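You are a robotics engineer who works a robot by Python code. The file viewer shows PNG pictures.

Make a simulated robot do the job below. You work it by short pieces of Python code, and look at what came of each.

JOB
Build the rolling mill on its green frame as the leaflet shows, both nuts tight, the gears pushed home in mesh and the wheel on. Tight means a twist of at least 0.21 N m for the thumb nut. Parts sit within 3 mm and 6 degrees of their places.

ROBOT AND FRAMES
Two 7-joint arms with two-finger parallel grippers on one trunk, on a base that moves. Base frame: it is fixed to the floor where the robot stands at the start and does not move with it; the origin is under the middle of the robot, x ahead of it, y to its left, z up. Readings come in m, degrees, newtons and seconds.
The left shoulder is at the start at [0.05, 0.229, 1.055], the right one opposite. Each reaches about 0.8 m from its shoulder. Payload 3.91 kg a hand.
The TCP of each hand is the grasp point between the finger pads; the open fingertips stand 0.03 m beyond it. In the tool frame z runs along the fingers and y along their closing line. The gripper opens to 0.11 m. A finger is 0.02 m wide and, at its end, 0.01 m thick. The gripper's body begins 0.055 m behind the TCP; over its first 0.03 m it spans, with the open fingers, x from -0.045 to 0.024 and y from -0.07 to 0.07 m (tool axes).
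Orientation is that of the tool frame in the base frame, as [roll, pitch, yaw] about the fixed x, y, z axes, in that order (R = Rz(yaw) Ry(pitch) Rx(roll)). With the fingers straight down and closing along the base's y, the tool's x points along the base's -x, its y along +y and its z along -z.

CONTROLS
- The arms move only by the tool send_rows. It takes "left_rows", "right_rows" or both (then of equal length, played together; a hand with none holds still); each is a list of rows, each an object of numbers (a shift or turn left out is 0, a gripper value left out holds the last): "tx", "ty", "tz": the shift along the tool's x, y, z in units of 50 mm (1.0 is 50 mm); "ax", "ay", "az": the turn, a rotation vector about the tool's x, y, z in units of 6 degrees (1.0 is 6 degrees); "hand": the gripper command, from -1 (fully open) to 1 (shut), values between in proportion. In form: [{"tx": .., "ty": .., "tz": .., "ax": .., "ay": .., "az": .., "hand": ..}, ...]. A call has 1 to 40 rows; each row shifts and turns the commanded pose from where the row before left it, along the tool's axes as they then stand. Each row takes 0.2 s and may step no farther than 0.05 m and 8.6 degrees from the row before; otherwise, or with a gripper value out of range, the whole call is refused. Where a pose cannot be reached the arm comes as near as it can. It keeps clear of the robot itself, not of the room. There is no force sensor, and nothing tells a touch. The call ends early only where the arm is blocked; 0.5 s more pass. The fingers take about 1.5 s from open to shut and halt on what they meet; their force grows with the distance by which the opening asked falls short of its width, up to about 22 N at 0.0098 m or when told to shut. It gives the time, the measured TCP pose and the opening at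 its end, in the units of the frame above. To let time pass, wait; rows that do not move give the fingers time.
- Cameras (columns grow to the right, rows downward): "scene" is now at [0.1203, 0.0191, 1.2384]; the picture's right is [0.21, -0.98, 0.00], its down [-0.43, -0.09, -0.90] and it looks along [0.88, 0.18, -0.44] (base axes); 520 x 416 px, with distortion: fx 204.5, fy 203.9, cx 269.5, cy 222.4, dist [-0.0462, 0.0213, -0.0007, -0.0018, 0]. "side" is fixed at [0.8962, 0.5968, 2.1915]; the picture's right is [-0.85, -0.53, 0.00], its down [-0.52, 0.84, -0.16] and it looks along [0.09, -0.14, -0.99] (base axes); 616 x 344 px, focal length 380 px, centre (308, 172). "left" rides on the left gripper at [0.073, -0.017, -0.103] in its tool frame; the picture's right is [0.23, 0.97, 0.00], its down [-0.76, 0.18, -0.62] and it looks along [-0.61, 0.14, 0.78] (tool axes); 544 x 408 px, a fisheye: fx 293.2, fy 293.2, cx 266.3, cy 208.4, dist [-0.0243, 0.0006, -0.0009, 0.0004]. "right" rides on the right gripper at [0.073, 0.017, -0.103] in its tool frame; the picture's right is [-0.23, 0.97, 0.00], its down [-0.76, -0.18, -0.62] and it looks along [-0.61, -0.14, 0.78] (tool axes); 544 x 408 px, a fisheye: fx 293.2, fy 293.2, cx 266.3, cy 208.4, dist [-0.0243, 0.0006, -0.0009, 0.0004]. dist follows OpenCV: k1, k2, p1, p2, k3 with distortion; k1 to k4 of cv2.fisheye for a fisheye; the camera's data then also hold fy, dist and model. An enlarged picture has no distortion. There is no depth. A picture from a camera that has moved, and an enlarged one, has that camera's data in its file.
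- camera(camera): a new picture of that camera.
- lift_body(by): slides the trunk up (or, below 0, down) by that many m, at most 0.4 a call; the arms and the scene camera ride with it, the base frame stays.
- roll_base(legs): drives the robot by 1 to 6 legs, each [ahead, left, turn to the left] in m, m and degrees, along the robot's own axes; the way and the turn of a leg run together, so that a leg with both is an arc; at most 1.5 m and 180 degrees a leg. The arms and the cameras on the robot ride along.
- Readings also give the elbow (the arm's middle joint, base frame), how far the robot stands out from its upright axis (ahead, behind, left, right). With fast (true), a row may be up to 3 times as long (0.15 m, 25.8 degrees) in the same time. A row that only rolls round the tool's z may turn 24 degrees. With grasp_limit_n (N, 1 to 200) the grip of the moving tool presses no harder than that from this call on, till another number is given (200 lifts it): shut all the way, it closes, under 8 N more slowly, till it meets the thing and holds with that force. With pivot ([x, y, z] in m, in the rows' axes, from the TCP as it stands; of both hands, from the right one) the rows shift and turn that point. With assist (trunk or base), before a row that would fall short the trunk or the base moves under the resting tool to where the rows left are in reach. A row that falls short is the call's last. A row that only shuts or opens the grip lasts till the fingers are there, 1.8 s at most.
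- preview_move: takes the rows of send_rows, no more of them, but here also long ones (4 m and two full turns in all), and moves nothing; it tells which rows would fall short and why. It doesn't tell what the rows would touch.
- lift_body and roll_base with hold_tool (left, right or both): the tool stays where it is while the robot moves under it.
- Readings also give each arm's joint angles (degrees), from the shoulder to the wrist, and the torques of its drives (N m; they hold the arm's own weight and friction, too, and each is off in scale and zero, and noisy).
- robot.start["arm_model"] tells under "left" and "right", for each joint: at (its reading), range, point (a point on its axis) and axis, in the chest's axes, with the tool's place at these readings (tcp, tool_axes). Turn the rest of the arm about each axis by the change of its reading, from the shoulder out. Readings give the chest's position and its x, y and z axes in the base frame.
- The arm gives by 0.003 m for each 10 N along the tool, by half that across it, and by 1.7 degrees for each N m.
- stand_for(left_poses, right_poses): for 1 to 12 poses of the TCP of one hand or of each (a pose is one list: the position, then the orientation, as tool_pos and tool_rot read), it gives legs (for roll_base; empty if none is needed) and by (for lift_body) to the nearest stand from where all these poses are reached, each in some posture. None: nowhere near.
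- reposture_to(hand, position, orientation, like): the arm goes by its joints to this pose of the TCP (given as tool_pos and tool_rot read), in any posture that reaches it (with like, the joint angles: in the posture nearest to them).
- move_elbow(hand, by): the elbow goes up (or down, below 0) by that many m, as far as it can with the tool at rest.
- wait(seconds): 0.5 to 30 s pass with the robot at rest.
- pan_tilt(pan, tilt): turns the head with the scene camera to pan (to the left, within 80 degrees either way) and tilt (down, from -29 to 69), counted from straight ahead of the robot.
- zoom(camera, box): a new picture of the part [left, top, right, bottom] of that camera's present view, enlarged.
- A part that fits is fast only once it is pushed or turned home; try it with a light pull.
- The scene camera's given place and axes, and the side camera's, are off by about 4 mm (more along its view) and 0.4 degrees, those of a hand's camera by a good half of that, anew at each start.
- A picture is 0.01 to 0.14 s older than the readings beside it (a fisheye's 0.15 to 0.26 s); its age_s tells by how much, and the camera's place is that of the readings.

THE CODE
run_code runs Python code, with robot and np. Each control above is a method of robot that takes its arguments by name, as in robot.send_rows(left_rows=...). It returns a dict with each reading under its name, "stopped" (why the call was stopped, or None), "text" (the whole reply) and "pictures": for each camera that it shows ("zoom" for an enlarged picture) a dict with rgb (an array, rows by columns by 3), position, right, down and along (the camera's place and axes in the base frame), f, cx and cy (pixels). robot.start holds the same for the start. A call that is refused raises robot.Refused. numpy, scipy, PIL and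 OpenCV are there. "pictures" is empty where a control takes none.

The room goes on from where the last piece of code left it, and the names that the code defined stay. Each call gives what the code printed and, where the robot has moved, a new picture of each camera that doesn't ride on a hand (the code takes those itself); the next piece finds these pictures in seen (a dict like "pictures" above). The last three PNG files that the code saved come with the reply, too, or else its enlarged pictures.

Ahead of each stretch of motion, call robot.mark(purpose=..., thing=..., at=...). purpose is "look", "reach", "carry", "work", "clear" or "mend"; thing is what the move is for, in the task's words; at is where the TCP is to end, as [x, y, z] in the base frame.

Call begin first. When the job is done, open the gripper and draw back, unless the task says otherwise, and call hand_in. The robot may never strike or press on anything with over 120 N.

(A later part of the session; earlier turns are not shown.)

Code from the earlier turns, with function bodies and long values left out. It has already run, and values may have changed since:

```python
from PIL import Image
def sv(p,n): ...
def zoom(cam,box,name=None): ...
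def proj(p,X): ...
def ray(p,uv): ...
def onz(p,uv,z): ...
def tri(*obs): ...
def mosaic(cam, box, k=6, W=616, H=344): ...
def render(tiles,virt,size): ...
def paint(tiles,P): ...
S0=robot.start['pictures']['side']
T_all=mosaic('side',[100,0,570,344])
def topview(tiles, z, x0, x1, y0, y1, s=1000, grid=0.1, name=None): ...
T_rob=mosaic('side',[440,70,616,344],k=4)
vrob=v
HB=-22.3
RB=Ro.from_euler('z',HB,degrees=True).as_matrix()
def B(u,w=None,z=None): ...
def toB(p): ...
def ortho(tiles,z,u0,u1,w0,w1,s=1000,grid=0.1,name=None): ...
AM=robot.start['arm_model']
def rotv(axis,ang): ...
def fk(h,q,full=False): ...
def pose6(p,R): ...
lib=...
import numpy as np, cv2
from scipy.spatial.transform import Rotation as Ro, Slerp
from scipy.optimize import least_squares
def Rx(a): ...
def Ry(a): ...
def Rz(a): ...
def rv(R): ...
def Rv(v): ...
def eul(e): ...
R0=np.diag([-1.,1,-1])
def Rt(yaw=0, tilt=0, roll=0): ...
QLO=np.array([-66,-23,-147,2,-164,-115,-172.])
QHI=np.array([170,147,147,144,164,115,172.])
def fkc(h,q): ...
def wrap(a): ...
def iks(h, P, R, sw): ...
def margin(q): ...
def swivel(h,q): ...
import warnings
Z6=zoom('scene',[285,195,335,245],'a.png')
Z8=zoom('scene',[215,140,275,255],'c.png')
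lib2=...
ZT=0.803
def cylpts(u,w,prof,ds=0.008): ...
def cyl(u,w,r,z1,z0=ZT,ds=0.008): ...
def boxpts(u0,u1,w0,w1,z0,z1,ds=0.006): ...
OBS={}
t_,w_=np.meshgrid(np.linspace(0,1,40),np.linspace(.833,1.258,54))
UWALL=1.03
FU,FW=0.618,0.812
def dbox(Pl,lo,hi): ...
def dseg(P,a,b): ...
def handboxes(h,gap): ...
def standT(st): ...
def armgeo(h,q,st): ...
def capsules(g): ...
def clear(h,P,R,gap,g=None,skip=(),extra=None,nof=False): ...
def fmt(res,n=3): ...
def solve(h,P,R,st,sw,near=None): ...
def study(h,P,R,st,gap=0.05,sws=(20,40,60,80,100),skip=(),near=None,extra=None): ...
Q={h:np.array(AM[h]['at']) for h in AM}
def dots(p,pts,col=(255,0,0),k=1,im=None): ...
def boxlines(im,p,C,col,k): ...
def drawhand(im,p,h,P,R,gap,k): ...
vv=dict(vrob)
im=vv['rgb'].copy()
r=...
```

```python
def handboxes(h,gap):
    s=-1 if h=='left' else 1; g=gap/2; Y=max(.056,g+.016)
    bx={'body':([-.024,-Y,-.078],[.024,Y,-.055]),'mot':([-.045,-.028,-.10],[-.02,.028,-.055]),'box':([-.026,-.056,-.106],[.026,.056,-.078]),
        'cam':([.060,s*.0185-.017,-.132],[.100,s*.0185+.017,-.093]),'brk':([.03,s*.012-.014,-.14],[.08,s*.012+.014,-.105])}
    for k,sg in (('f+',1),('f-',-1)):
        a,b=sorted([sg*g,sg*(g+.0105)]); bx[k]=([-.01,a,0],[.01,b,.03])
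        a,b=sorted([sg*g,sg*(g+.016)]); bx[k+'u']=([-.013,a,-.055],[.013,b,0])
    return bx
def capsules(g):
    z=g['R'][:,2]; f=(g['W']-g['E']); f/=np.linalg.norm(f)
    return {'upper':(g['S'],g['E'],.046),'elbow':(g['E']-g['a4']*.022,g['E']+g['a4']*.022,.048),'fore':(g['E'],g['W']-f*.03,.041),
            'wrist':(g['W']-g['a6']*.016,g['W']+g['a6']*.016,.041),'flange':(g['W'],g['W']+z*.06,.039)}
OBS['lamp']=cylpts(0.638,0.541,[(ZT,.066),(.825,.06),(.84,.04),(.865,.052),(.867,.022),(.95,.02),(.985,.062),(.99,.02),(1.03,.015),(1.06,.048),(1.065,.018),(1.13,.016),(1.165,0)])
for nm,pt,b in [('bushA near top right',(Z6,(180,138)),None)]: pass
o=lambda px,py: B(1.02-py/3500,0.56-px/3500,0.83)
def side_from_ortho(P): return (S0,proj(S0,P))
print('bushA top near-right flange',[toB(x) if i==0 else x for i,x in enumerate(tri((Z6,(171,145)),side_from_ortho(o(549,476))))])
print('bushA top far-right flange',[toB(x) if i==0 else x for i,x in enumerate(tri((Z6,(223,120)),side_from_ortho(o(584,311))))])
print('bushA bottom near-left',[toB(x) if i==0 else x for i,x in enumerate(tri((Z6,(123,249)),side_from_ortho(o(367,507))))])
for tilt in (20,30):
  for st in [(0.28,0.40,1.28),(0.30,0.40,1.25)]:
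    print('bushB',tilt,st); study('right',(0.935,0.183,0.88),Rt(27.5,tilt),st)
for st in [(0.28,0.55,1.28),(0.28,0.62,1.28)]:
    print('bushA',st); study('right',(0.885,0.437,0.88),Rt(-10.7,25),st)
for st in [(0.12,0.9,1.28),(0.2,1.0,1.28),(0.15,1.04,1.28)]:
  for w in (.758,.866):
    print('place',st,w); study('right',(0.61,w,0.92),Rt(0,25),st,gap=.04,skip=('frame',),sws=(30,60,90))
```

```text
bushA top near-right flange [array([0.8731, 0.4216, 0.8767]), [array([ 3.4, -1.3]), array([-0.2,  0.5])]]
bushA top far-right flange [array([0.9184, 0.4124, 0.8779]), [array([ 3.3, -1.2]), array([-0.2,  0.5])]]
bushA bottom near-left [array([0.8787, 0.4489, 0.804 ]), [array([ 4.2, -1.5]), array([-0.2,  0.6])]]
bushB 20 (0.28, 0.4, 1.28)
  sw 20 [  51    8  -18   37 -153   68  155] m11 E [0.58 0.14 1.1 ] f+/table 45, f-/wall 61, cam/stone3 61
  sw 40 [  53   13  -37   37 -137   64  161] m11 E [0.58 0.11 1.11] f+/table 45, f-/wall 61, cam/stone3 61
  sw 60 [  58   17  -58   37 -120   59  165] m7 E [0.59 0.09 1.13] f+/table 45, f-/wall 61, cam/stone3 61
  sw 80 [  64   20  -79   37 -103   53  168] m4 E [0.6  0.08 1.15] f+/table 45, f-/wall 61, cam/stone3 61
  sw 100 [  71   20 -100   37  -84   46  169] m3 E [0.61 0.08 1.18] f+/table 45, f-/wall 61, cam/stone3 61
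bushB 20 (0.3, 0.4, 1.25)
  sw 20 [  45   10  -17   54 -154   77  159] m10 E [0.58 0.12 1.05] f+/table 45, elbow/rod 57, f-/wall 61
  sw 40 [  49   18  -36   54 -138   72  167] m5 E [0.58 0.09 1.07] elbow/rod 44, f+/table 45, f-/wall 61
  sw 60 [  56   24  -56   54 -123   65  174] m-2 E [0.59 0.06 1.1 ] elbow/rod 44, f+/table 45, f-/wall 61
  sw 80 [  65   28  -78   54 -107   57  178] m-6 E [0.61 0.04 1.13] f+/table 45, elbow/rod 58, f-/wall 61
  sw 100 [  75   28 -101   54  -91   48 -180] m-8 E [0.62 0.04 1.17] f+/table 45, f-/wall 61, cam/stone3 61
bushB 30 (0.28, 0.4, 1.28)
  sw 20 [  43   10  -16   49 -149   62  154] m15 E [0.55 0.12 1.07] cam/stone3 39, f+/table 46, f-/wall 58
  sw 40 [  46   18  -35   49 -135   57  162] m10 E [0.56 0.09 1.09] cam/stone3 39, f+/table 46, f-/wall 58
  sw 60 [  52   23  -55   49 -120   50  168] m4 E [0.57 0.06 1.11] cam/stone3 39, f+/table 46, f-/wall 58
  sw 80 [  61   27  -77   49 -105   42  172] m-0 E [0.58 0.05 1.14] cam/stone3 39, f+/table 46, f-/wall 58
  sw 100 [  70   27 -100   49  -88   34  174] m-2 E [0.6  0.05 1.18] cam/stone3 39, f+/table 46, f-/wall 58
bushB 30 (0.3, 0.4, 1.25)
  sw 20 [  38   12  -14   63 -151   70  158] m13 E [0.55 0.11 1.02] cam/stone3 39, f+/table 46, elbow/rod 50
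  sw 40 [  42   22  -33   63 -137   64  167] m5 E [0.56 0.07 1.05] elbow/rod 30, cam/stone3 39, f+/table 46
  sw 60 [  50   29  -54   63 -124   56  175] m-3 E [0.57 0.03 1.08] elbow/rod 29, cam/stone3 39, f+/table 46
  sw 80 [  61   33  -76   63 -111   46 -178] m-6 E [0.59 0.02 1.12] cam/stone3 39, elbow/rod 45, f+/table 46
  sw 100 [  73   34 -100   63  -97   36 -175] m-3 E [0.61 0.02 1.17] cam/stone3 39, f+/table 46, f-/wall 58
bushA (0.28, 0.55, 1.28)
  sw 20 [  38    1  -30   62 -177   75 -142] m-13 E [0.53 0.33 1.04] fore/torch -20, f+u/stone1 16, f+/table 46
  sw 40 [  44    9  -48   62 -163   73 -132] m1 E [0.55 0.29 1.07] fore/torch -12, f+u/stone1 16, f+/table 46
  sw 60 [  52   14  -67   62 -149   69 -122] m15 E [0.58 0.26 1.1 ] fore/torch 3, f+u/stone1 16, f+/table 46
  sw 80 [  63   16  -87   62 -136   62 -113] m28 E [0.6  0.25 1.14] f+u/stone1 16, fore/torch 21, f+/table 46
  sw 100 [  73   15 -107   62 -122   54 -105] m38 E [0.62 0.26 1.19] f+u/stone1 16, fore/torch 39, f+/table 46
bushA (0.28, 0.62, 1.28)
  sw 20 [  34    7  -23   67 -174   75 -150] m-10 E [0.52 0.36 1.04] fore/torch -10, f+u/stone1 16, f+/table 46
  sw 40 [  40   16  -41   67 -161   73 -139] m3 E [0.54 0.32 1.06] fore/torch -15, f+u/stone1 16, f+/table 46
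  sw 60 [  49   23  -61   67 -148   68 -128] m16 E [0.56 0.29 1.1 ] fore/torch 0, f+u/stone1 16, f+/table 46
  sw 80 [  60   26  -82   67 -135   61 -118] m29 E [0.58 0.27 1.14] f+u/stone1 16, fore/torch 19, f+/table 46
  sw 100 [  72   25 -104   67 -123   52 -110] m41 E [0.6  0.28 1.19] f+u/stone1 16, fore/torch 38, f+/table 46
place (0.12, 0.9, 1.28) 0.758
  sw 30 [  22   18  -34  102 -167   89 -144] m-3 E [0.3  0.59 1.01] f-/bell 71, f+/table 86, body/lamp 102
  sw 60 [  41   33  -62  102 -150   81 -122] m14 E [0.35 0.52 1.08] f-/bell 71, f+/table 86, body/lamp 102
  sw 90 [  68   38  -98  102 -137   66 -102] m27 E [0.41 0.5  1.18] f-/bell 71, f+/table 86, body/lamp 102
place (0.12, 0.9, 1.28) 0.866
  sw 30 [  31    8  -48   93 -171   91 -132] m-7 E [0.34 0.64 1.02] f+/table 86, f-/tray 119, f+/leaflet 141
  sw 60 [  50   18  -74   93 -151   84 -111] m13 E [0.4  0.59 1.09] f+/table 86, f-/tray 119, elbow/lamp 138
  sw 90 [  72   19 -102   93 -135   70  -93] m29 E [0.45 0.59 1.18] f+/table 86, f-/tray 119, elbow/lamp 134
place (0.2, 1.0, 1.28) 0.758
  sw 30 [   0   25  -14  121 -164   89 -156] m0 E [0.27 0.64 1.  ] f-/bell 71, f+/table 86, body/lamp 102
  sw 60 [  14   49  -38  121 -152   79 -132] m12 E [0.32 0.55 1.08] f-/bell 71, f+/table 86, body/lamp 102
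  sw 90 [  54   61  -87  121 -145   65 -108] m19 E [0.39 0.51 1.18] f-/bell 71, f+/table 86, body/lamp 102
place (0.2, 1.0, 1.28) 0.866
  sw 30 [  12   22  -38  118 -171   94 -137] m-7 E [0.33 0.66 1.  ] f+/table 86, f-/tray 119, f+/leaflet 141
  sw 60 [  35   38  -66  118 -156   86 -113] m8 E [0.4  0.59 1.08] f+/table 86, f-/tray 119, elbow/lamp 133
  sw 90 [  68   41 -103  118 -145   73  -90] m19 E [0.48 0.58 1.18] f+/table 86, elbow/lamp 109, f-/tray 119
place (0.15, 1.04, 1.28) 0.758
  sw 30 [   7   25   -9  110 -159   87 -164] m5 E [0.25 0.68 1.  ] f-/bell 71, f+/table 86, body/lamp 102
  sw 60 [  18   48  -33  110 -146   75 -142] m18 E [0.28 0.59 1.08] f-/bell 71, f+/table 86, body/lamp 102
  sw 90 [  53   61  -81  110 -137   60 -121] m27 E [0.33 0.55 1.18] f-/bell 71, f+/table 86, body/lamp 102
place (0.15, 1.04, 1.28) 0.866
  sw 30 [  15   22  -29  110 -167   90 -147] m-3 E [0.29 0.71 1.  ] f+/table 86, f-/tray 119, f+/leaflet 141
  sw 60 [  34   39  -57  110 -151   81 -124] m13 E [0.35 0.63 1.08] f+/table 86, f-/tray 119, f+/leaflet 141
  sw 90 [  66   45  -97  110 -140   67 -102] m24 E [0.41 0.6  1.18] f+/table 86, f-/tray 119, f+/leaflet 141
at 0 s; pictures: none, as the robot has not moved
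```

```python
lib3 = r'''
LOG=[]; LAST={}; CMD={}; GAP={'left':0.11,'right':0.11}; ST=[0,0,0,0]
def meas(h,r=None):
    r=r or LAST
    return toB(r[h+'_tool_pos']),RB.T@eul(r[h+'_tool_rot'])
def upd(r,show=True):
    global ST
    if 'left_tool_pos' not in r: print(r['text']); return r
    LAST.clear(); LAST.update({k:v for k,v in r.items() if k!='pictures'}); LOG.append(dict(LAST))
    c=toB(r['chest position']); ax=np.array(r['chest axes'])
    ST=[c[0],c[1],c[2],r['robot x, y, heading'][2]-HB]
    for h in ('left','right'): Q[h]=np.array(r[h+'_joint angles'])
    if r['stopped']: print('STOPPED:',r['stopped'])
    if show: print('t %.1f stand'%r['t'],np.round(ST,4))
    return r
def ypr(R):
    a=Ro.from_matrix(R@R0).as_euler('ZYX',degrees=True); return np.round([a[0],-a[1],a[2]],2)
def show(h):
    P,R=meas(h); s='%s P %s yaw,tilt,roll %s gap %.4f q %s sw %.0f'%(h,np.round(P,4),ypr(R),LAST[h+'_finger_gap'],Q[h],swivel(h,Q[h]))
    if h in CMD: s+=' | meas-cmd mm %s deg %s'%(np.round((P-CMD[h][0])*1000,1),np.round(np.degrees(rv(R@CMD[h][1].T)),2))
    print(s); print('   torq',LAST[h+'_joint torques'])
def sync(*hs):
    for h in hs or ('left','right'): CMD[h]=meas(h)
def mark(purpose,thing,at): robot.mark(purpose=purpose,thing=thing,at=[round(float(x),4) for x in B(at)])
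def path(start,wps,blend=0.04,v=1.0,vend=None,acc=0.34):
    # wps: (P,R[,speed factor]); returns poses per row
    Ps=[np.array(start[0],float)]+[np.array(w[0],float) for w in wps]; Rs=[start[1]]+[w[1] for w in wps]; vs=[w[2] if len(w)>2 else v for w in wps]
    def seg(i,t): return Ps[i]+(Ps[i+1]-Ps[i])*t, Rs[i]@Rv(rv(Rs[i].T@Rs[i+1])*t)
    def mix(a,b,t): return a[0]+(b[0]-a[0])*t, a[1]@Rv(rv(a[1].T@b[1])*t)
    n=len(wps); L=[max(np.linalg.norm(Ps[i+1]-Ps[i]),np.degrees(np.linalg.norm(rv(Rs[i].T@Rs[i+1])))/170,1e-9) for i in range(n)]
    bl=blend if hasattr(blend,'__len__') else [blend]*n
    D=[];V=[]
    for i in range(n):
        t0=0 if i==0 else min(bl[i-1]/L[i],.5); t1=1 if i==n-1 else 1-min(bl[i]/L[i],.5)
        for t in np.linspace(t0,t1,max(3,int(L[i]/0.001))): D.append(seg(i,t)); V.append(vs[i])
        if i<n-1:
            a=seg(i,t1); b=(Ps[i+1],Rs[i+1]); c=seg(i+1,min(bl[i]/L[i+1],.5))
            for t in np.linspace(0,1,40)[1:-1]: D.append(mix(mix(a,b,t),mix(b,c,t),t)); V.append(vs[i]+(vs[i+1]-vs[i])*t)
    def dist(a,b):
        w=rv(a[1].T@b[1]); return max(np.linalg.norm(b[0]-a[0])/0.046,np.degrees(np.linalg.norm(w))/8.0)
    ds=np.array([dist(D[i],D[i+1]) for i in range(len(D)-1)]); V=np.array(V,float)
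    V[0]=0; V[-1]=0
    for i in range(len(ds)): V[i+1]=min(V[i+1],np.sqrt(V[i]**2+2*acc*ds[i]))
    for i in range(len(ds)-1,-1,-1): V[i]=min(V[i],np.sqrt(V[i+1]**2+2*acc*ds[i]))
    T=np.concatenate([[0],np.cumsum(2*ds/np.maximum(V[1:]+V[:-1],1e-6))]); N=max(1,int(np.ceil(T[-1])))
    out=[]
    for t in np.linspace(0,T[-1],N+1)[1:-1]:
        i=min(np.searchsorted(T,t)-1,len(ds)-1); out.append(mix(D[i],D[i+1],(t-T[i])/max(T[i+1]-T[i],1e-12)))
    out.append((Ps[-1],Rs[-1])); return out
def torows(start,poses,gaps=None):
    rows=[]; P,R=start
    for i,(P2,R2) in enumerate(poses):
        t=R.T@(P2-P)/0.05; a=np.degrees(rv(R.T@R2))/6
        d=dict(zip(('tx','ty','tz','ax','ay','az'),map(float,np.r_[t,a])))
        if gaps is not None and gaps[i] is not None: d['hand']=float(np.clip(1-gaps[i]/0.055,-1,1))
        rows.append(d); P,R=P2,R2
    return rows
def check(h,poses,gap,st=None,sws=None,skip=(),extra=None,step=1,nof=False):
    st=st or ST
    for sw in sws or (swivel(h,Q[h]),):
        q=Q[h]; worst=[]; mm=999; 
        for i,(P,R) in enumerate(poses):
            if i%step and i<len(poses)-1: continue
            q2=solve(h,P,R,st,sw,q)
            if q2 is None: print('  sw %.0f row %d out of reach'%(sw,i)); break
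            q=q2; mm=min(mm,margin(q)); worst+=[(d,k+'@%d'%i,o) for d,k,o in clear(h,P,R,gap,armgeo(h,q,st),skip,extra,nof)[:25]]
        worst.sort(); print('  sw %.0f rows %d margin %.0f qend %s | %s'%(sw,len(poses),mm,np.round(q).astype(int),fmt(worst,4)))
def run(h,poses,gap=None,gaps=None,quiet=False,**kw):
    if gap is not None and gaps is None:
        n=max(1,min(len(poses)-2,8)); g0=GAP[h]; gaps=[g0+(gap-g0)*min(1,(i+1)/n) for i in range(len(poses))]
    rows=torows(CMD[h],poses,gaps)
    for i in range(0,len(rows),40):
        r=upd(robot.send_rows(**{h+'_rows':rows[i:i+40]},**kw),False)
        if r['stopped']: print(r['text']); sync(h); return r
    CMD[h]=poses[-1]
    if gaps is not None: GAP[h]=[g for g in gaps if g is not None][-1]
    if not quiet: print('t %.1f stand'%r['t'],np.round(ST,4)); show(h)
    return r
def go(h,wps,gap=None,blend=0.04,v=1.0,**kw): return run(h,path(CMD[h],wps,blend,v),gap,**kw)
def grip(h,gap,**kw):
    r=upd(robot.send_rows(**{h+'_rows':[{'hand':float(np.clip(1-gap/0.055,-1,1))}]},**kw),False); GAP[h]=gap; show(h); return r
def drive(*stands):
    legs=[]; s=[ST[0],ST[1],ST[3]]
    for t in stands:
        d=Rz(s[2]).T@np.array([t[0]-s[0],t[1]-s[1],0]); a=t[2]-s[2]
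        if abs(a)>1e-3:
            hh=np.radians(a)/2; d=Rz(-a/2)@d*(hh/np.sin(hh))
        legs.append([float(d[0]),float(d[1]),float(a)]); s=t
    return legs
'''
open('lib3.py','w').write(lib3); exec(lib3)
upd(robot.start); sync(); show('left'); show('right')
mark('reach','bronze bush',(0.935,0.183,0.88))
upd(robot.lift_body(by=0.225)); show('right')
Pt=np.array([0.50,-0.22,ST[2]-0.09]); Rr=Rt(10,25)
like=[q for q in iks('right',Pt-[0,0,ST[2]],Rr,70) if q[5]<0 and q[1]<90][0]; print(like)
try:
    upd(robot.reposture_to(hand='right',position=pose6(Pt,Rr)[:3],orientation=pose6(Pt,Rr)[3:],like=[float(x) for x in like])); show('right'); print(LAST['text'])
except robot.Refused as e: print('refused',e)
```

```text
t 0.0 stand [-0.0003 -0.0007  1.0549 22.1   ]
left P [0.3231 0.3204 1.0358] yaw,tilt,roll [22.3 -0.1 -0.1] gap 0.1099 q [  97.1   39.8  -67.2  102.7  -77.7  115.2 -113.3] sw 76 | meas-cmd mm [0. 0. 0.] deg [0. 0. 0.]
   torq [13.27, -0.56, 5.84, -0.68, -0.01, 0.03, 0.02]
right P [0.415  0.031  1.0886] yaw,tilt,roll [22.4 -0.  -0.1] gap 0.1099 q [ 108.1   33.1  -70.6   99.6  -68.2  115.2 -105.8] sw 82 | meas-cmd mm [0. 0. 0.] deg [0. 0. 0.]
   torq [13.63, -0.72, 6.56, -2.42, 0.08, 0.02, -0.02]
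t 3.6 stand [ 0.0006  0.0005  1.2781 22.1   ]
right P [0.4148 0.0307 1.3143] yaw,tilt,roll [22.4 -0.  -0.1] gap 0.1099 q [ 108.2   33.   -70.5   99.5  -68.1  115.3 -105.8] sw 82 | meas-cmd mm [ -0.2  -0.3 225.7] deg [0. 0. 0.]
   torq [14.1, -1.31, 6.82, -2.71, 0.23, 0.08, -0.03]
[ 77.007   50.3079 -57.9109 110.6675  71.393  -95.7987  43.2409]
t 8.7 stand [-0.0005 -0.001   1.2822 22.1   ]
right P [ 0.5463 -0.0146  1.1885] yaw,tilt,roll [32.  24.9  0.1] gap 0.1099 q [ 76.4  50.4 -57.9 111.   70.9 -95.4  43.6] sw 70 | meas-cmd mm [131.3 -45.6  99.9] deg [ 11.57 -22.08   9.49]
   torq [14.08, 0.94, 7.52, -0.41, -0.22, 0.2, -0.03]
t: 8.7
left_tool_pos: [0.4222, 0.1727, 1.2601]
left_tool_rot: [-179.9, -0.1, -180.0]
left_finger_gap: 0.1099
left_joint angles: [96.8, 39.9, -67.3, 102.8, -77.9, 115.0, -113.3]
left_joint torques: [13.68, 0.02, 5.66, -1.0, -0.05, 0.03, 0.03]
left_elbow: [0.2955, 0.4106, 1.32]
right_tool_pos: [0.4999, -0.2208, 1.1885]
right_tool_rot: [179.9, 24.9, -170.3]
right_finger_gap: 0.1099
right_joint angles: [76.4, 50.4, -57.9, 111.0, 70.9, -95.4, 43.6]
right_joint torques: [14.08, 0.94, 7.52, -0.41, -0.22, 0.2, -0.03]
right_elbow: [0.2554, -0.459, 1.2439]
trunk travel left (down, up): [-0.5, 0.003]
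robot x, y, heading: [0.0007, -0.0011, -0.2]
stands out: [0.531, 0.295, 0.484, 0.529]
chest position: [-0.0008, -0.0007, 1.2822]
chest axes: [[1.0, 0.0, 0.0], [0.0, 1.0, 0.0], [0.0, 0.0, 1.0]]
head pan, tilt: [11.9, 26.2]
at 9 s; pictures: scene, side
```

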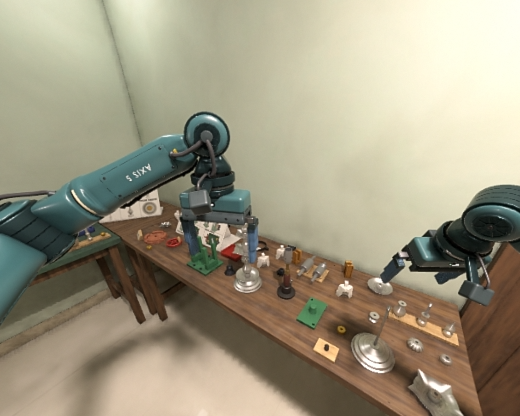

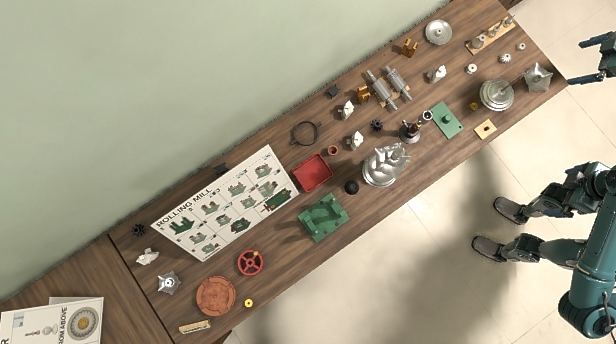

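```python
PIC={}
PIC['s1_frame']=zoom('scene',[165,215,252,285],'a.png')
PIC['s1_bush']=zoom('scene',[280,235,367,305])
PIC['s1_back']=zoom('scene',[225,215,312,285])
legs=drive((0.28,0.40,0)); print(legs)
upd(robot.roll_base(legs=legs)); print(LAST['text'])
upd(robot.pan_tilt(pan=0,tilt=50)); sync(); show('right'); show('left')
```

```text
[[0.35431552301667796, 0.3418757670918478, -22.1]]
t 12.4 stand [0.2738 0.4049 1.2828 0.7   ]
t: 12.4
left_tool_pos: [0.8631, 0.2804, 1.26]
left_tool_rot: [180.0, 0.0, 158.6]
left_finger_gap: 0.1099
left_joint angles: [96.9, 39.9, -67.3, 102.8, -77.9, 115.0, -113.3]
left_joint torques: [13.57, -0.27, 5.56, -0.61, -0.04, 0.1, 0.04]
left_elbow: [0.8369, 0.5491, 1.3209]
right_tool_pos: [0.7919, -0.1155, 1.1884]
right_tool_rot: [179.9, 25.0, 168.5]
right_finger_gap: 0.1099
right_joint angles: [76.4, 50.5, -57.9, 111.0, 70.9, -95.4, 43.5]
right_joint torques: [13.24, 1.45, 7.61, 0.02, -0.32, 0.34, 0.0]
right_elbow: [0.4808, -0.2475, 1.2428]
trunk travel left (down, up): [-0.502, 0.001]
robot x, y, heading: [0.4091, 0.2723, -21.6]
stands out: [0.531, 0.295, 0.483, 0.529]
chest position: [0.407, 0.2707, 1.2828]
chest axes: [[0.9313, -0.3643, 0.0004], [0.3643, 0.9313, 0.0002], [-0.0005, -0.0001, 1.0]]
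head pan, tilt: [11.9, 26.2]
t 13.7 stand [0.2748 0.4069 1.2812 0.7   ]
right P [0.7784 0.1944 1.1891] yaw,tilt,roll [10.7 25.   0.1] gap 0.1099 q [ 76.4  50.5 -57.9 111.   70.9 -95.4  43.5] sw 70 | meas-cmd mm [0. 0. 0.] deg [0. 0. 0.]
   torq [13.4, 0.96, 7.51, -0.02, -0.3, 0.27, 0.02]
left P [0.6936 0.5876 1.2606] yaw,tilt,roll [ 0.9 -0.   0. ] gap 0.1099 q [  96.9   39.9  -67.3  102.8  -77.9  115.  -113.3] sw 76 | meas-cmd mm [0. 0. 0.] deg [0. 0. 0.]
   torq [13.5, -0.69, 5.72, -0.58, 0.01, 0.06, 0.04]
at 14 s; pictures: scene, side, a.png
```

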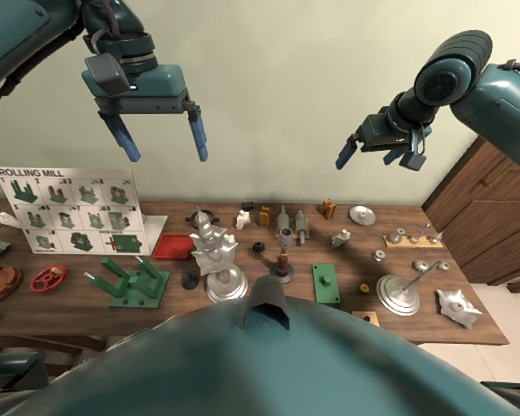

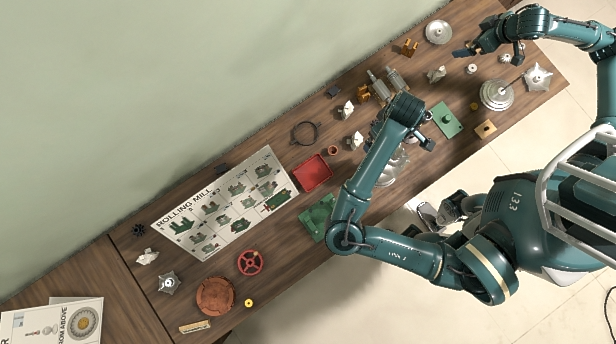

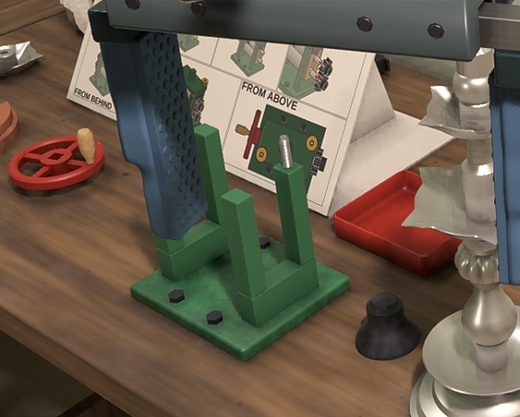

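```python
PIC['s2_leafR']=zoom('scene',[110,165,200,265],'a.png')
PIC['s2_bushB']=zoom('scene',[290,180,377,250],'b.png')
PIC['s2_bushA']=zoom('scene',[225,185,312,255],'c.png')
PIC['s2_frame']=zoom('scene',[80,245,180,320])
print(toB(PIC['s2_bushB']['position']),PIC['s2_bushB']['f'])
```

```text
[0.3814 0.4082 1.4296] 1198.5
at 14 s; pictures: a.png, b.png, c.png
```

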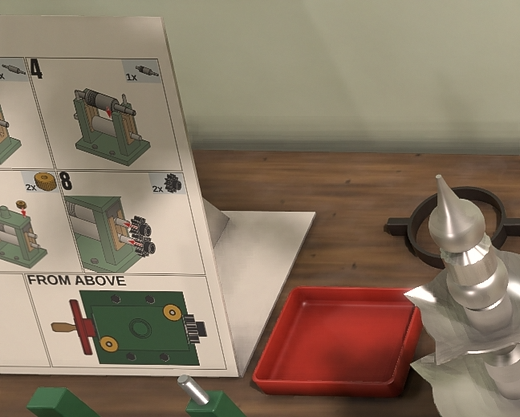

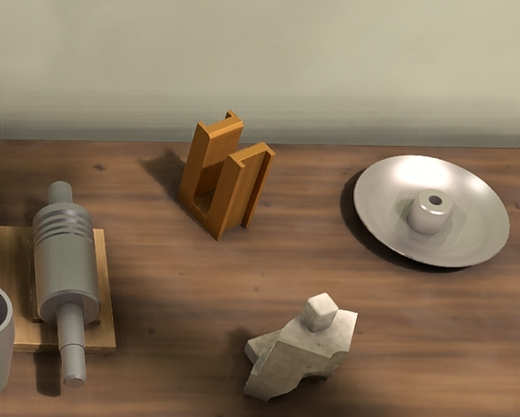

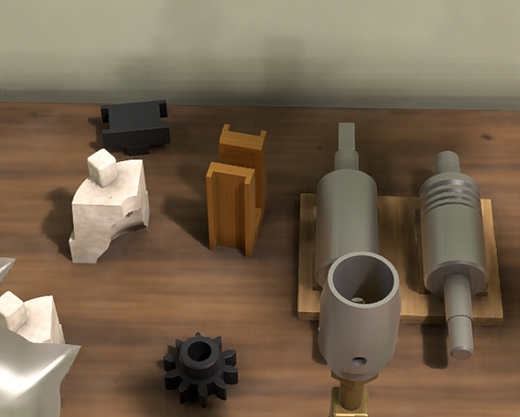

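```python
lib4 = r'''
from scipy.ndimage import gaussian_filter, map_coordinates
class M:
    def __init__(s): s.T=[]; s.E=[]; s.C=[]
    def prism(s,poly,a0,a1,ax=2,caps=None,sharp=True,o=(0,0,0),ends=(1,1)):
        # poly in the two other axes (cyclic order), extruded along ax
        poly=np.array(poly,float); n=len(poly)
        def P(p,a):
            v=np.zeros(3); v[ax]=a; v[(ax+1)%3]=p[0]; v[(ax+2)%3]=p[1]; return v+o
        A=[P(p,a0) for p in poly]; Bq=[P(p,a1) for p in poly]
        for i in range(n):
            j=(i+1)%n; s.T+=[(A[i],A[j],Bq[j]),(A[i],Bq[j],Bq[i])]
            if ends[0]: s.E.append((A[i],A[j]))
            if ends[1]: s.E.append((Bq[i],Bq[j]))
            if sharp: s.E.append((A[i],Bq[i]))
        c0=np.mean(A,0); c1=np.mean(Bq,0)
        if caps is None:
            for i in range(n): s.T+=[(c0,A[i],A[(i+1)%n]),(c1,Bq[i],Bq[(i+1)%n])]
    def box(s,x0,x1,y0,y1,z0,z1,edges=True):
        k=len(s.E); s.prism([(x0,y0),(x1,y0),(x1,y1),(x0,y1)],z0,z1)
        if not edges: del s.E[k:]
    def cyl(s,c,r,a0,a1,ax=2,n=24,ends=(1,1),r1=None,sil=True):
        t=np.arange(n)*2*np.pi/n; k=len(s.E)
        s.prism(np.c_[c[0]+r*.985*np.cos(t),c[1]+r*.985*np.sin(t)],a0,a1,ax,sharp=False); del s.E[k:]
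        for e,a in zip(ends,(a0,a1)):
            if e: s.ring(c,r,a,ax)
        def P(a):
            v=np.zeros(3); v[ax]=a; v[(ax+1)%3]=c[0]; v[(ax+2)%3]=c[1]; return v
        if sil: s.C.append((P(a0),P(a1),r))
    def ring(s,c,r,a,ax=2,n=36):
        t=np.arange(n+1)*2*np.pi/n; V=np.zeros((n+1,3)); V[:,ax]=a; V[:,(ax+1)%3]=c[0]+r*np.cos(t); V[:,(ax+2)%3]=c[1]+r*np.sin(t)
        s.E+=[(V[i],V[i+1]) for i in range(n)]
    def line(s,*p): s.E+=[(np.array(a,float),np.array(b,float)) for a,b in zip(p[:-1],p[1:])]
    def edges(s,cam):
        E=list(s.E)
        for a,b,r in s.C:
            d=(b-a)/np.linalg.norm(b-a); v=cam-a; v=v-d*(v@d); L=np.linalg.norm(v); v=v/L; t=np.cross(d,v); c=min(r/L,1); sn=np.sqrt(1-c*c)
            for sg in (1,-1): o=r*(c*v+sg*sn*t); E.append((a+o,b+o))
        return np.array(E)*1e-3
def visible(cam,X,T,eps=0.0007):
    if len(T)==0: return np.ones(len(X),bool)
    D=X-cam; L=np.linalg.norm(D,axis=1); D=D/L[:,None]
    e1=T[:,1]-T[:,0]; e2=T[:,2]-T[:,0]; sv_=cam-T[:,0]; N=np.cross(e1,e2); A=np.cross(e2,sv_); Qv=np.cross(sv_,e1)
    det=-(D@N.T); det[np.abs(det)<1e-16]=1e-16
    u=(D@A.T)/det; v=(D@Qv.T)/det; t=(e2*Qv).sum(1)[None]/det
    return ~np.any((u>=0)&(v>=0)&(u+v<=1)&(t>0.005)&(t<L[:,None]-eps),1)
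def bp(p):
    q=dict(p)
    if q.get('bench'): return q
    for k in ('position','right','down','along'): q[k]=toB(p[k])
    U,_,Vt=np.linalg.svd(np.stack([q['right'],q['down'],q['along']],1)); Rm=U@Vt; q['right'],q['down'],q['along']=Rm.T
    q['bench']=True; return q
def tris(m,P,R): return (np.array(m.T)*1e-3)@R.T+P if m.T else np.zeros((0,3,3))
def handocc(h,pose=None,gap=None):
    P,R=pose or meas(h); g=(LAST[h+'_finger_gap'] if gap is None else gap)*500; m=M()
    for sg in (1,-1):
        m.box(-11,11,sg*(g-.3),sg*(g+12),0,31); m.box(-14,14,sg*(g-.3),sg*(g+18),-55,0)
    m.box(-25,25,-58,58,-106,-54); m.box(-46,-20,-28,28,-100,-54)
    return tris(m,P,R)
def samples(m,P,R,p,occ=None,ds=7):
    cam=R.T@(p['position']-P)*1e3; E=m.edges(cam); Ew=E@R.T+P
    ok=((Ew-p['position'])@p['along']>0.01).all(1); uv=proj(p,Ew); L=np.linalg.norm(uv[:,1]-uv[:,0],axis=1); I=[];Tt=[]
    for i in np.where(ok)[0]:
        n=int(min(L[i]/ds,150)+(0.5+0.49*np.sin(i*2.4))); 
        for k in range(n): I.append(i); Tt.append((k+.5)/n)
    I=np.array(I,int); Tt=np.array(Tt); X=Ew[I,0]+(Ew[I,1]-Ew[I,0])*Tt[:,None]; x=proj(p,X); hh,ww=p['rgb'].shape[:2]
    ins=(x[:,0]>3)&(x[:,0]<ww-4)&(x[:,1]>3)&(x[:,1]<hh-4); I,Tt,X,x=I[ins],Tt[ins],X[ins],x[ins]
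    T=tris(m,P,R)
    for o in (occ,p.get('occ')):
        if o is not None: T=np.concatenate([T,o])
    v=visible(p['position'],X,T); I,Tt,x=I[v],Tt[v],x[v]
    d=uv[I,1]-uv[I,0]; d/=np.linalg.norm(d,axis=1)[:,None]
    return I,Tt,x,np.c_[-d[:,1],d[:,0]],cam
def gimg(p):
    if '_g' not in p: p['_g']=gaussian_filter(np.sqrt(np.asarray(p['rgb'],float)+8)*16,(0.9,0.9,0))
    return p['_g']
def search(p,x,n,rad):
    G=gimg(p); s=np.arange(-rad-1,rad+1.01,0.5); t=np.c_[n[:,1],-n[:,0]]; prof=0
    for o in (-2,0,2):
        xy=x[:,None]+n[:,None]*s[None,:,None]+t[:,None]*o
        prof=prof+np.stack([map_coordinates(G[...,c],[xy[...,1],xy[...,0]],order=1,mode='nearest') for c in range(3)],-1)/3
    g=np.linalg.norm(prof[:,2:]-prof[:,:-2],axis=2); s=s[1:-1]
    pk=(g[:,1:-1]>=g[:,:-2])&(g[:,1:-1]>=g[:,2:]); sc=np.minimum(g[:,1:-1],25)**.7*pk*np.exp(-.5*(s[1:-1]/(rad*.7))**2); k=sc.argmax(1)+1; r=np.arange(len(x))
    a,b,c=g[r,k-1],g[r,k],g[r,k+1]; off=s[k]+0.5*np.clip(0.5*(a-c)/np.minimum(a-2*b+c,-1e-9),-1,1)
    return x+n*off[:,None],np.clip((b-2.0)/8,0,1)*(sc.max(1)>0)
def fit(build,x0,pics,sig,rads=(10,6,4,3,2),occ=None,verbose=True,ds=7):
    # build(x,k)->(model,P,R) for picture k; sig: prior sigmas (0 = fixed)
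    x0=np.array(x0,float); sig=np.array(sig,float); fr=sig>0; x=x0.copy()
    for rad in rads:
        D=[]
        for k,p in enumerate(pics):
            m,P,R=build(x,k); I,Tt,xx,n,cam=samples(m,P,R,p,occ,ds)
            if len(I)==0: D.append(None); continue
            tg,w=search(p,xx,n,rad); D.append((I,Tt,tg,n,w,cam))
        def res(y,raw=False):
            xx=x.copy(); xx[fr]=x0[fr]+y*sig[fr]; o=[]
            for k,p in enumerate(pics):
                if D[k] is None: continue
                I,Tt,tg,n,w,cam=D[k]; m,P,R=build(xx,k); E=m.edges(cam); X=(E[I,0]+(E[I,1]-E[I,0])*Tt[:,None])@R.T+P
                e=((proj(p,X)-tg)*n).sum(1)
                if raw: o.append((e,w)); continue
                c=max(rad*.3,.8); o.append(np.sign(e)*np.sqrt(np.log1p((e/c)**2))*w*.5*p.get('wt',1))
            return o if raw else np.concatenate(o+[y])
        s=least_squares(res,(x[fr]-x0[fr])/sig[fr],diff_step=None,max_nfev=12,x_scale=1.0); x[fr]=x0[fr]+s.x*sig[fr]
    if verbose:
        sd=np.zeros(len(x)); sd[fr]=np.sqrt(np.diag(np.linalg.inv(s.jac.T@s.jac)))*sig[fr]
        print('fit',np.round(x,2),'\n sd',np.round(sd,2),['n%d med%.2f'%((w>.3).sum(),np.median(np.abs(e[w>.3])) if (w>.3).any() else -1) for e,w in res(s.x,True)])
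    return x
def over(p,items,k=2,name=None,occ=None,gain=1.0,crop=None):
    im=np.asarray(p['rgb']).astype(float)
    if gain!=1: im=255*(im/255)**(1/gain)
    im=cv2.resize(im.astype('uint8'),None,fx=k,fy=k,interpolation=cv2.INTER_CUBIC)
    cols=[(255,0,255),(0,255,255),(255,255,0),(255,60,60),(80,120,255),(255,255,255)]
    for j,(m,P,R) in enumerate(items):
        o=[tris(*it) for i,it in enumerate(items) if i!=j]+([occ] if occ is not None else [])
        _,_,x,_,_=samples(m,P,R,p,np.concatenate(o) if o else None,ds=6/k)
        for uv in (x+.5)*k-.5: cv2.circle(im,(int(round(uv[0]*16)),int(round(uv[1]*16))),14,cols[j%6],-1,cv2.LINE_AA,4)
    if crop: im=im[crop[1]*k:crop[3]*k,crop[0]*k:crop[2]*k]
    if name: Image.fromarray(im).save(name)
    return im
def cat(ims,name,ax=1):
    H=max(i.shape[1-ax] for i in ims); ims=[np.pad(i,[(0,H-i.shape[0]) if ax==1 else (0,0),(0,H-i.shape[1]) if ax==0 else (0,0),(0,0)]) for i in ims]
    Image.fromarray(np.concatenate(ims,ax)).save(name)
def m_frame(d):
    bu,bw,bh,ui,uo,wi,wo,H,sill,sh,sr=d; m=M(); m.box(-bu,bu,-bw,bw,0,bh)
    for b in (1,-1):
        for a in (1,-1): m.box(a*ui,a*uo,b*wi,b*wo,bh,H)
        m.box(-ui,ui,b*wi,b*wo,bh,sill)
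        m.cyl((-b*(ui+uo)/2,b*(wi+wo)/2),sr,H,H+sh-1,ends=(0,0)); m.ring((-b*(ui+uo)/2,b*(wi+wo)/2),sr-1,H+sh)
    return m
'''
open('lib4.py','w').write(lib4); exec(lib4)
def sidepic(c,half=0.1,tiles=None,k=6):
    tiles=tiles or T_all; v=dict(S0); v['f']=S0['f']*k; v['cx']=0; v['cy']=0
    uv=proj(v,B(c)); n=int(half*v['f']/1.35); v['cx']=n-uv[0]; v['cy']=n-uv[1]; v['rgb']=render(tiles,v,(2*n,2*n)); return bp(v)
PF=[sidepic((FU,FW,.85),0.12),bp(PIC['s1_frame']),bp(PIC['s2_frame'])]
FD=[58,74,13,19,35,44,64,115,37,24,4]
cat([over(p,[(m_frame(FD),np.array([FU,FW,ZT]),Rz(-.4))],k=2) for p in PF[1:]],'a.png')
over(PF[0],[(m_frame(FD),np.array([FU,FW,ZT]),Rz(-.4))],k=2,name='b.png');
```

```text
at 14 s; pictures: b.png
```

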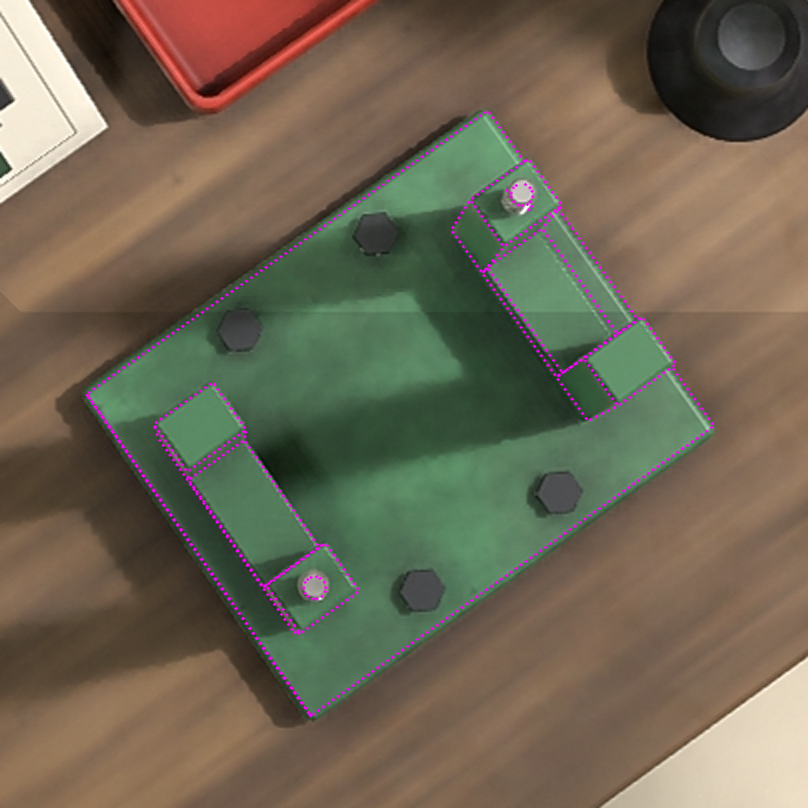

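```python
def bf(x,k):
    o=x[15+3*k:18+3*k]
    return m_frame(x[:11]),np.array([FU,FW,ZT])+(x[11:14]+o)*1e-3,Rz(x[14])
x=fit(bf,FD+[0,0,0,-.4]+[0]*9,PF,[1,1,2,1,1,1,1,8,8,4,.5]+[5,5,5,1]+[4]*9,rads=(14,10,6,4,3,2))
over(PF[1],[bf(x,1)],3,'a.png'); over(PF[2],[bf(x,2)],3,'b.png')
def m_bush(d):
    uo,ub,ui,wo,wg,H,zc=d; m=M()
    for a in (1,-1):
        pl=[(a*ui,-wo),(a*uo,-wo),(a*uo,-wg),(a*ub,-wg),(a*ub,wg),(a*uo,wg),(a*uo,wo),(a*ui,wo)]
        m.box(a*ui,a*ub,-wo,wo,0,H,False)
        for b in (1,-1):
            m.box(a*ub,a*uo,b*wg,b*wo,0,H,False)
            m.line((a*ui,b*wo,H),(a*ui,b*wo,zc))
        m.line(*[(p[0],p[1],H) for p in pl+pl[:1]]); m.line(*[(p[0],p[1],0) for p in pl[1:-1]])
        for p in pl[1:-1]: m.line((p[0],p[1],0),(p[0],p[1],H))
    m.box(-ui,ui,-wo,wo,0,zc-ui,False)
    for b in (1,-1):
        m.line((-uo,b*wo,0),(uo,b*wo,0)); m.line(*[(ui*np.cos(t),b*wo,zc-ui*np.sin(t)) for t in np.linspace(0,np.pi,10)])
    return m
BD=[23,18.5,8.3,14,11,74,20]
PB=[sidepic((.9455,.1747,.84),0.08),bp(PIC['s2_bushB'])]
def bb(x,k): return m_bush(x[:7]),np.array([.9455,.1747,ZT])+(x[7:10]+x[11+3*k:14+3*k])*1e-3,Rz(x[10])
xb=fit(bb,BD+[0,0,0,27.5]+[0]*6,PB,[1,1,1,1,1,3,3,5,5,3,3]+[4]*6,rads=(14,10,6,4,3,2))
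cat([over(PB[0],[bb(xb,0)],3),over(PB[1],[bb(xb,1)],4,crop=(130,80,330,280))],'c.png')
```

```text
fit [ 59.33  73.68  11.57  18.78  34.    43.52  62.45 114.39  42.5   21.53   4.19   1.65   1.96   0.61  -0.4   -1.46  -1.64  -0.1   -1.16   0.84   1.2    3.68
   2.06  -0.71] 
 sd [0.21 0.26 0.35 0.12 0.15 0.19 0.24 1.03 0.46 0.99 0.21 2.21 2.33 3.13 0.06 2.2  2.43 3.16 2.4  2.71 2.43 2.13 2.2  2.26] ['n328 med0.44', 'n265 med0.40', 'n420 med0.35']
fit [23.37 18.06  8.28 14.12 10.39 73.42 17.43 -0.39 -0.52 -0.51 27.67  0.54  0.36 -0.01 -0.8  -0.7  -0.89] 
 sd [0.16 0.28 0.2  0.25 0.41 0.76 1.14 2.86 2.73 2.72 0.41 2.72 2.79 3.62 3.12 2.63 3.13] ['n136 med0.21', 'n67 med0.80']
at 14 s; pictures: a.png, b.png, c.png
```

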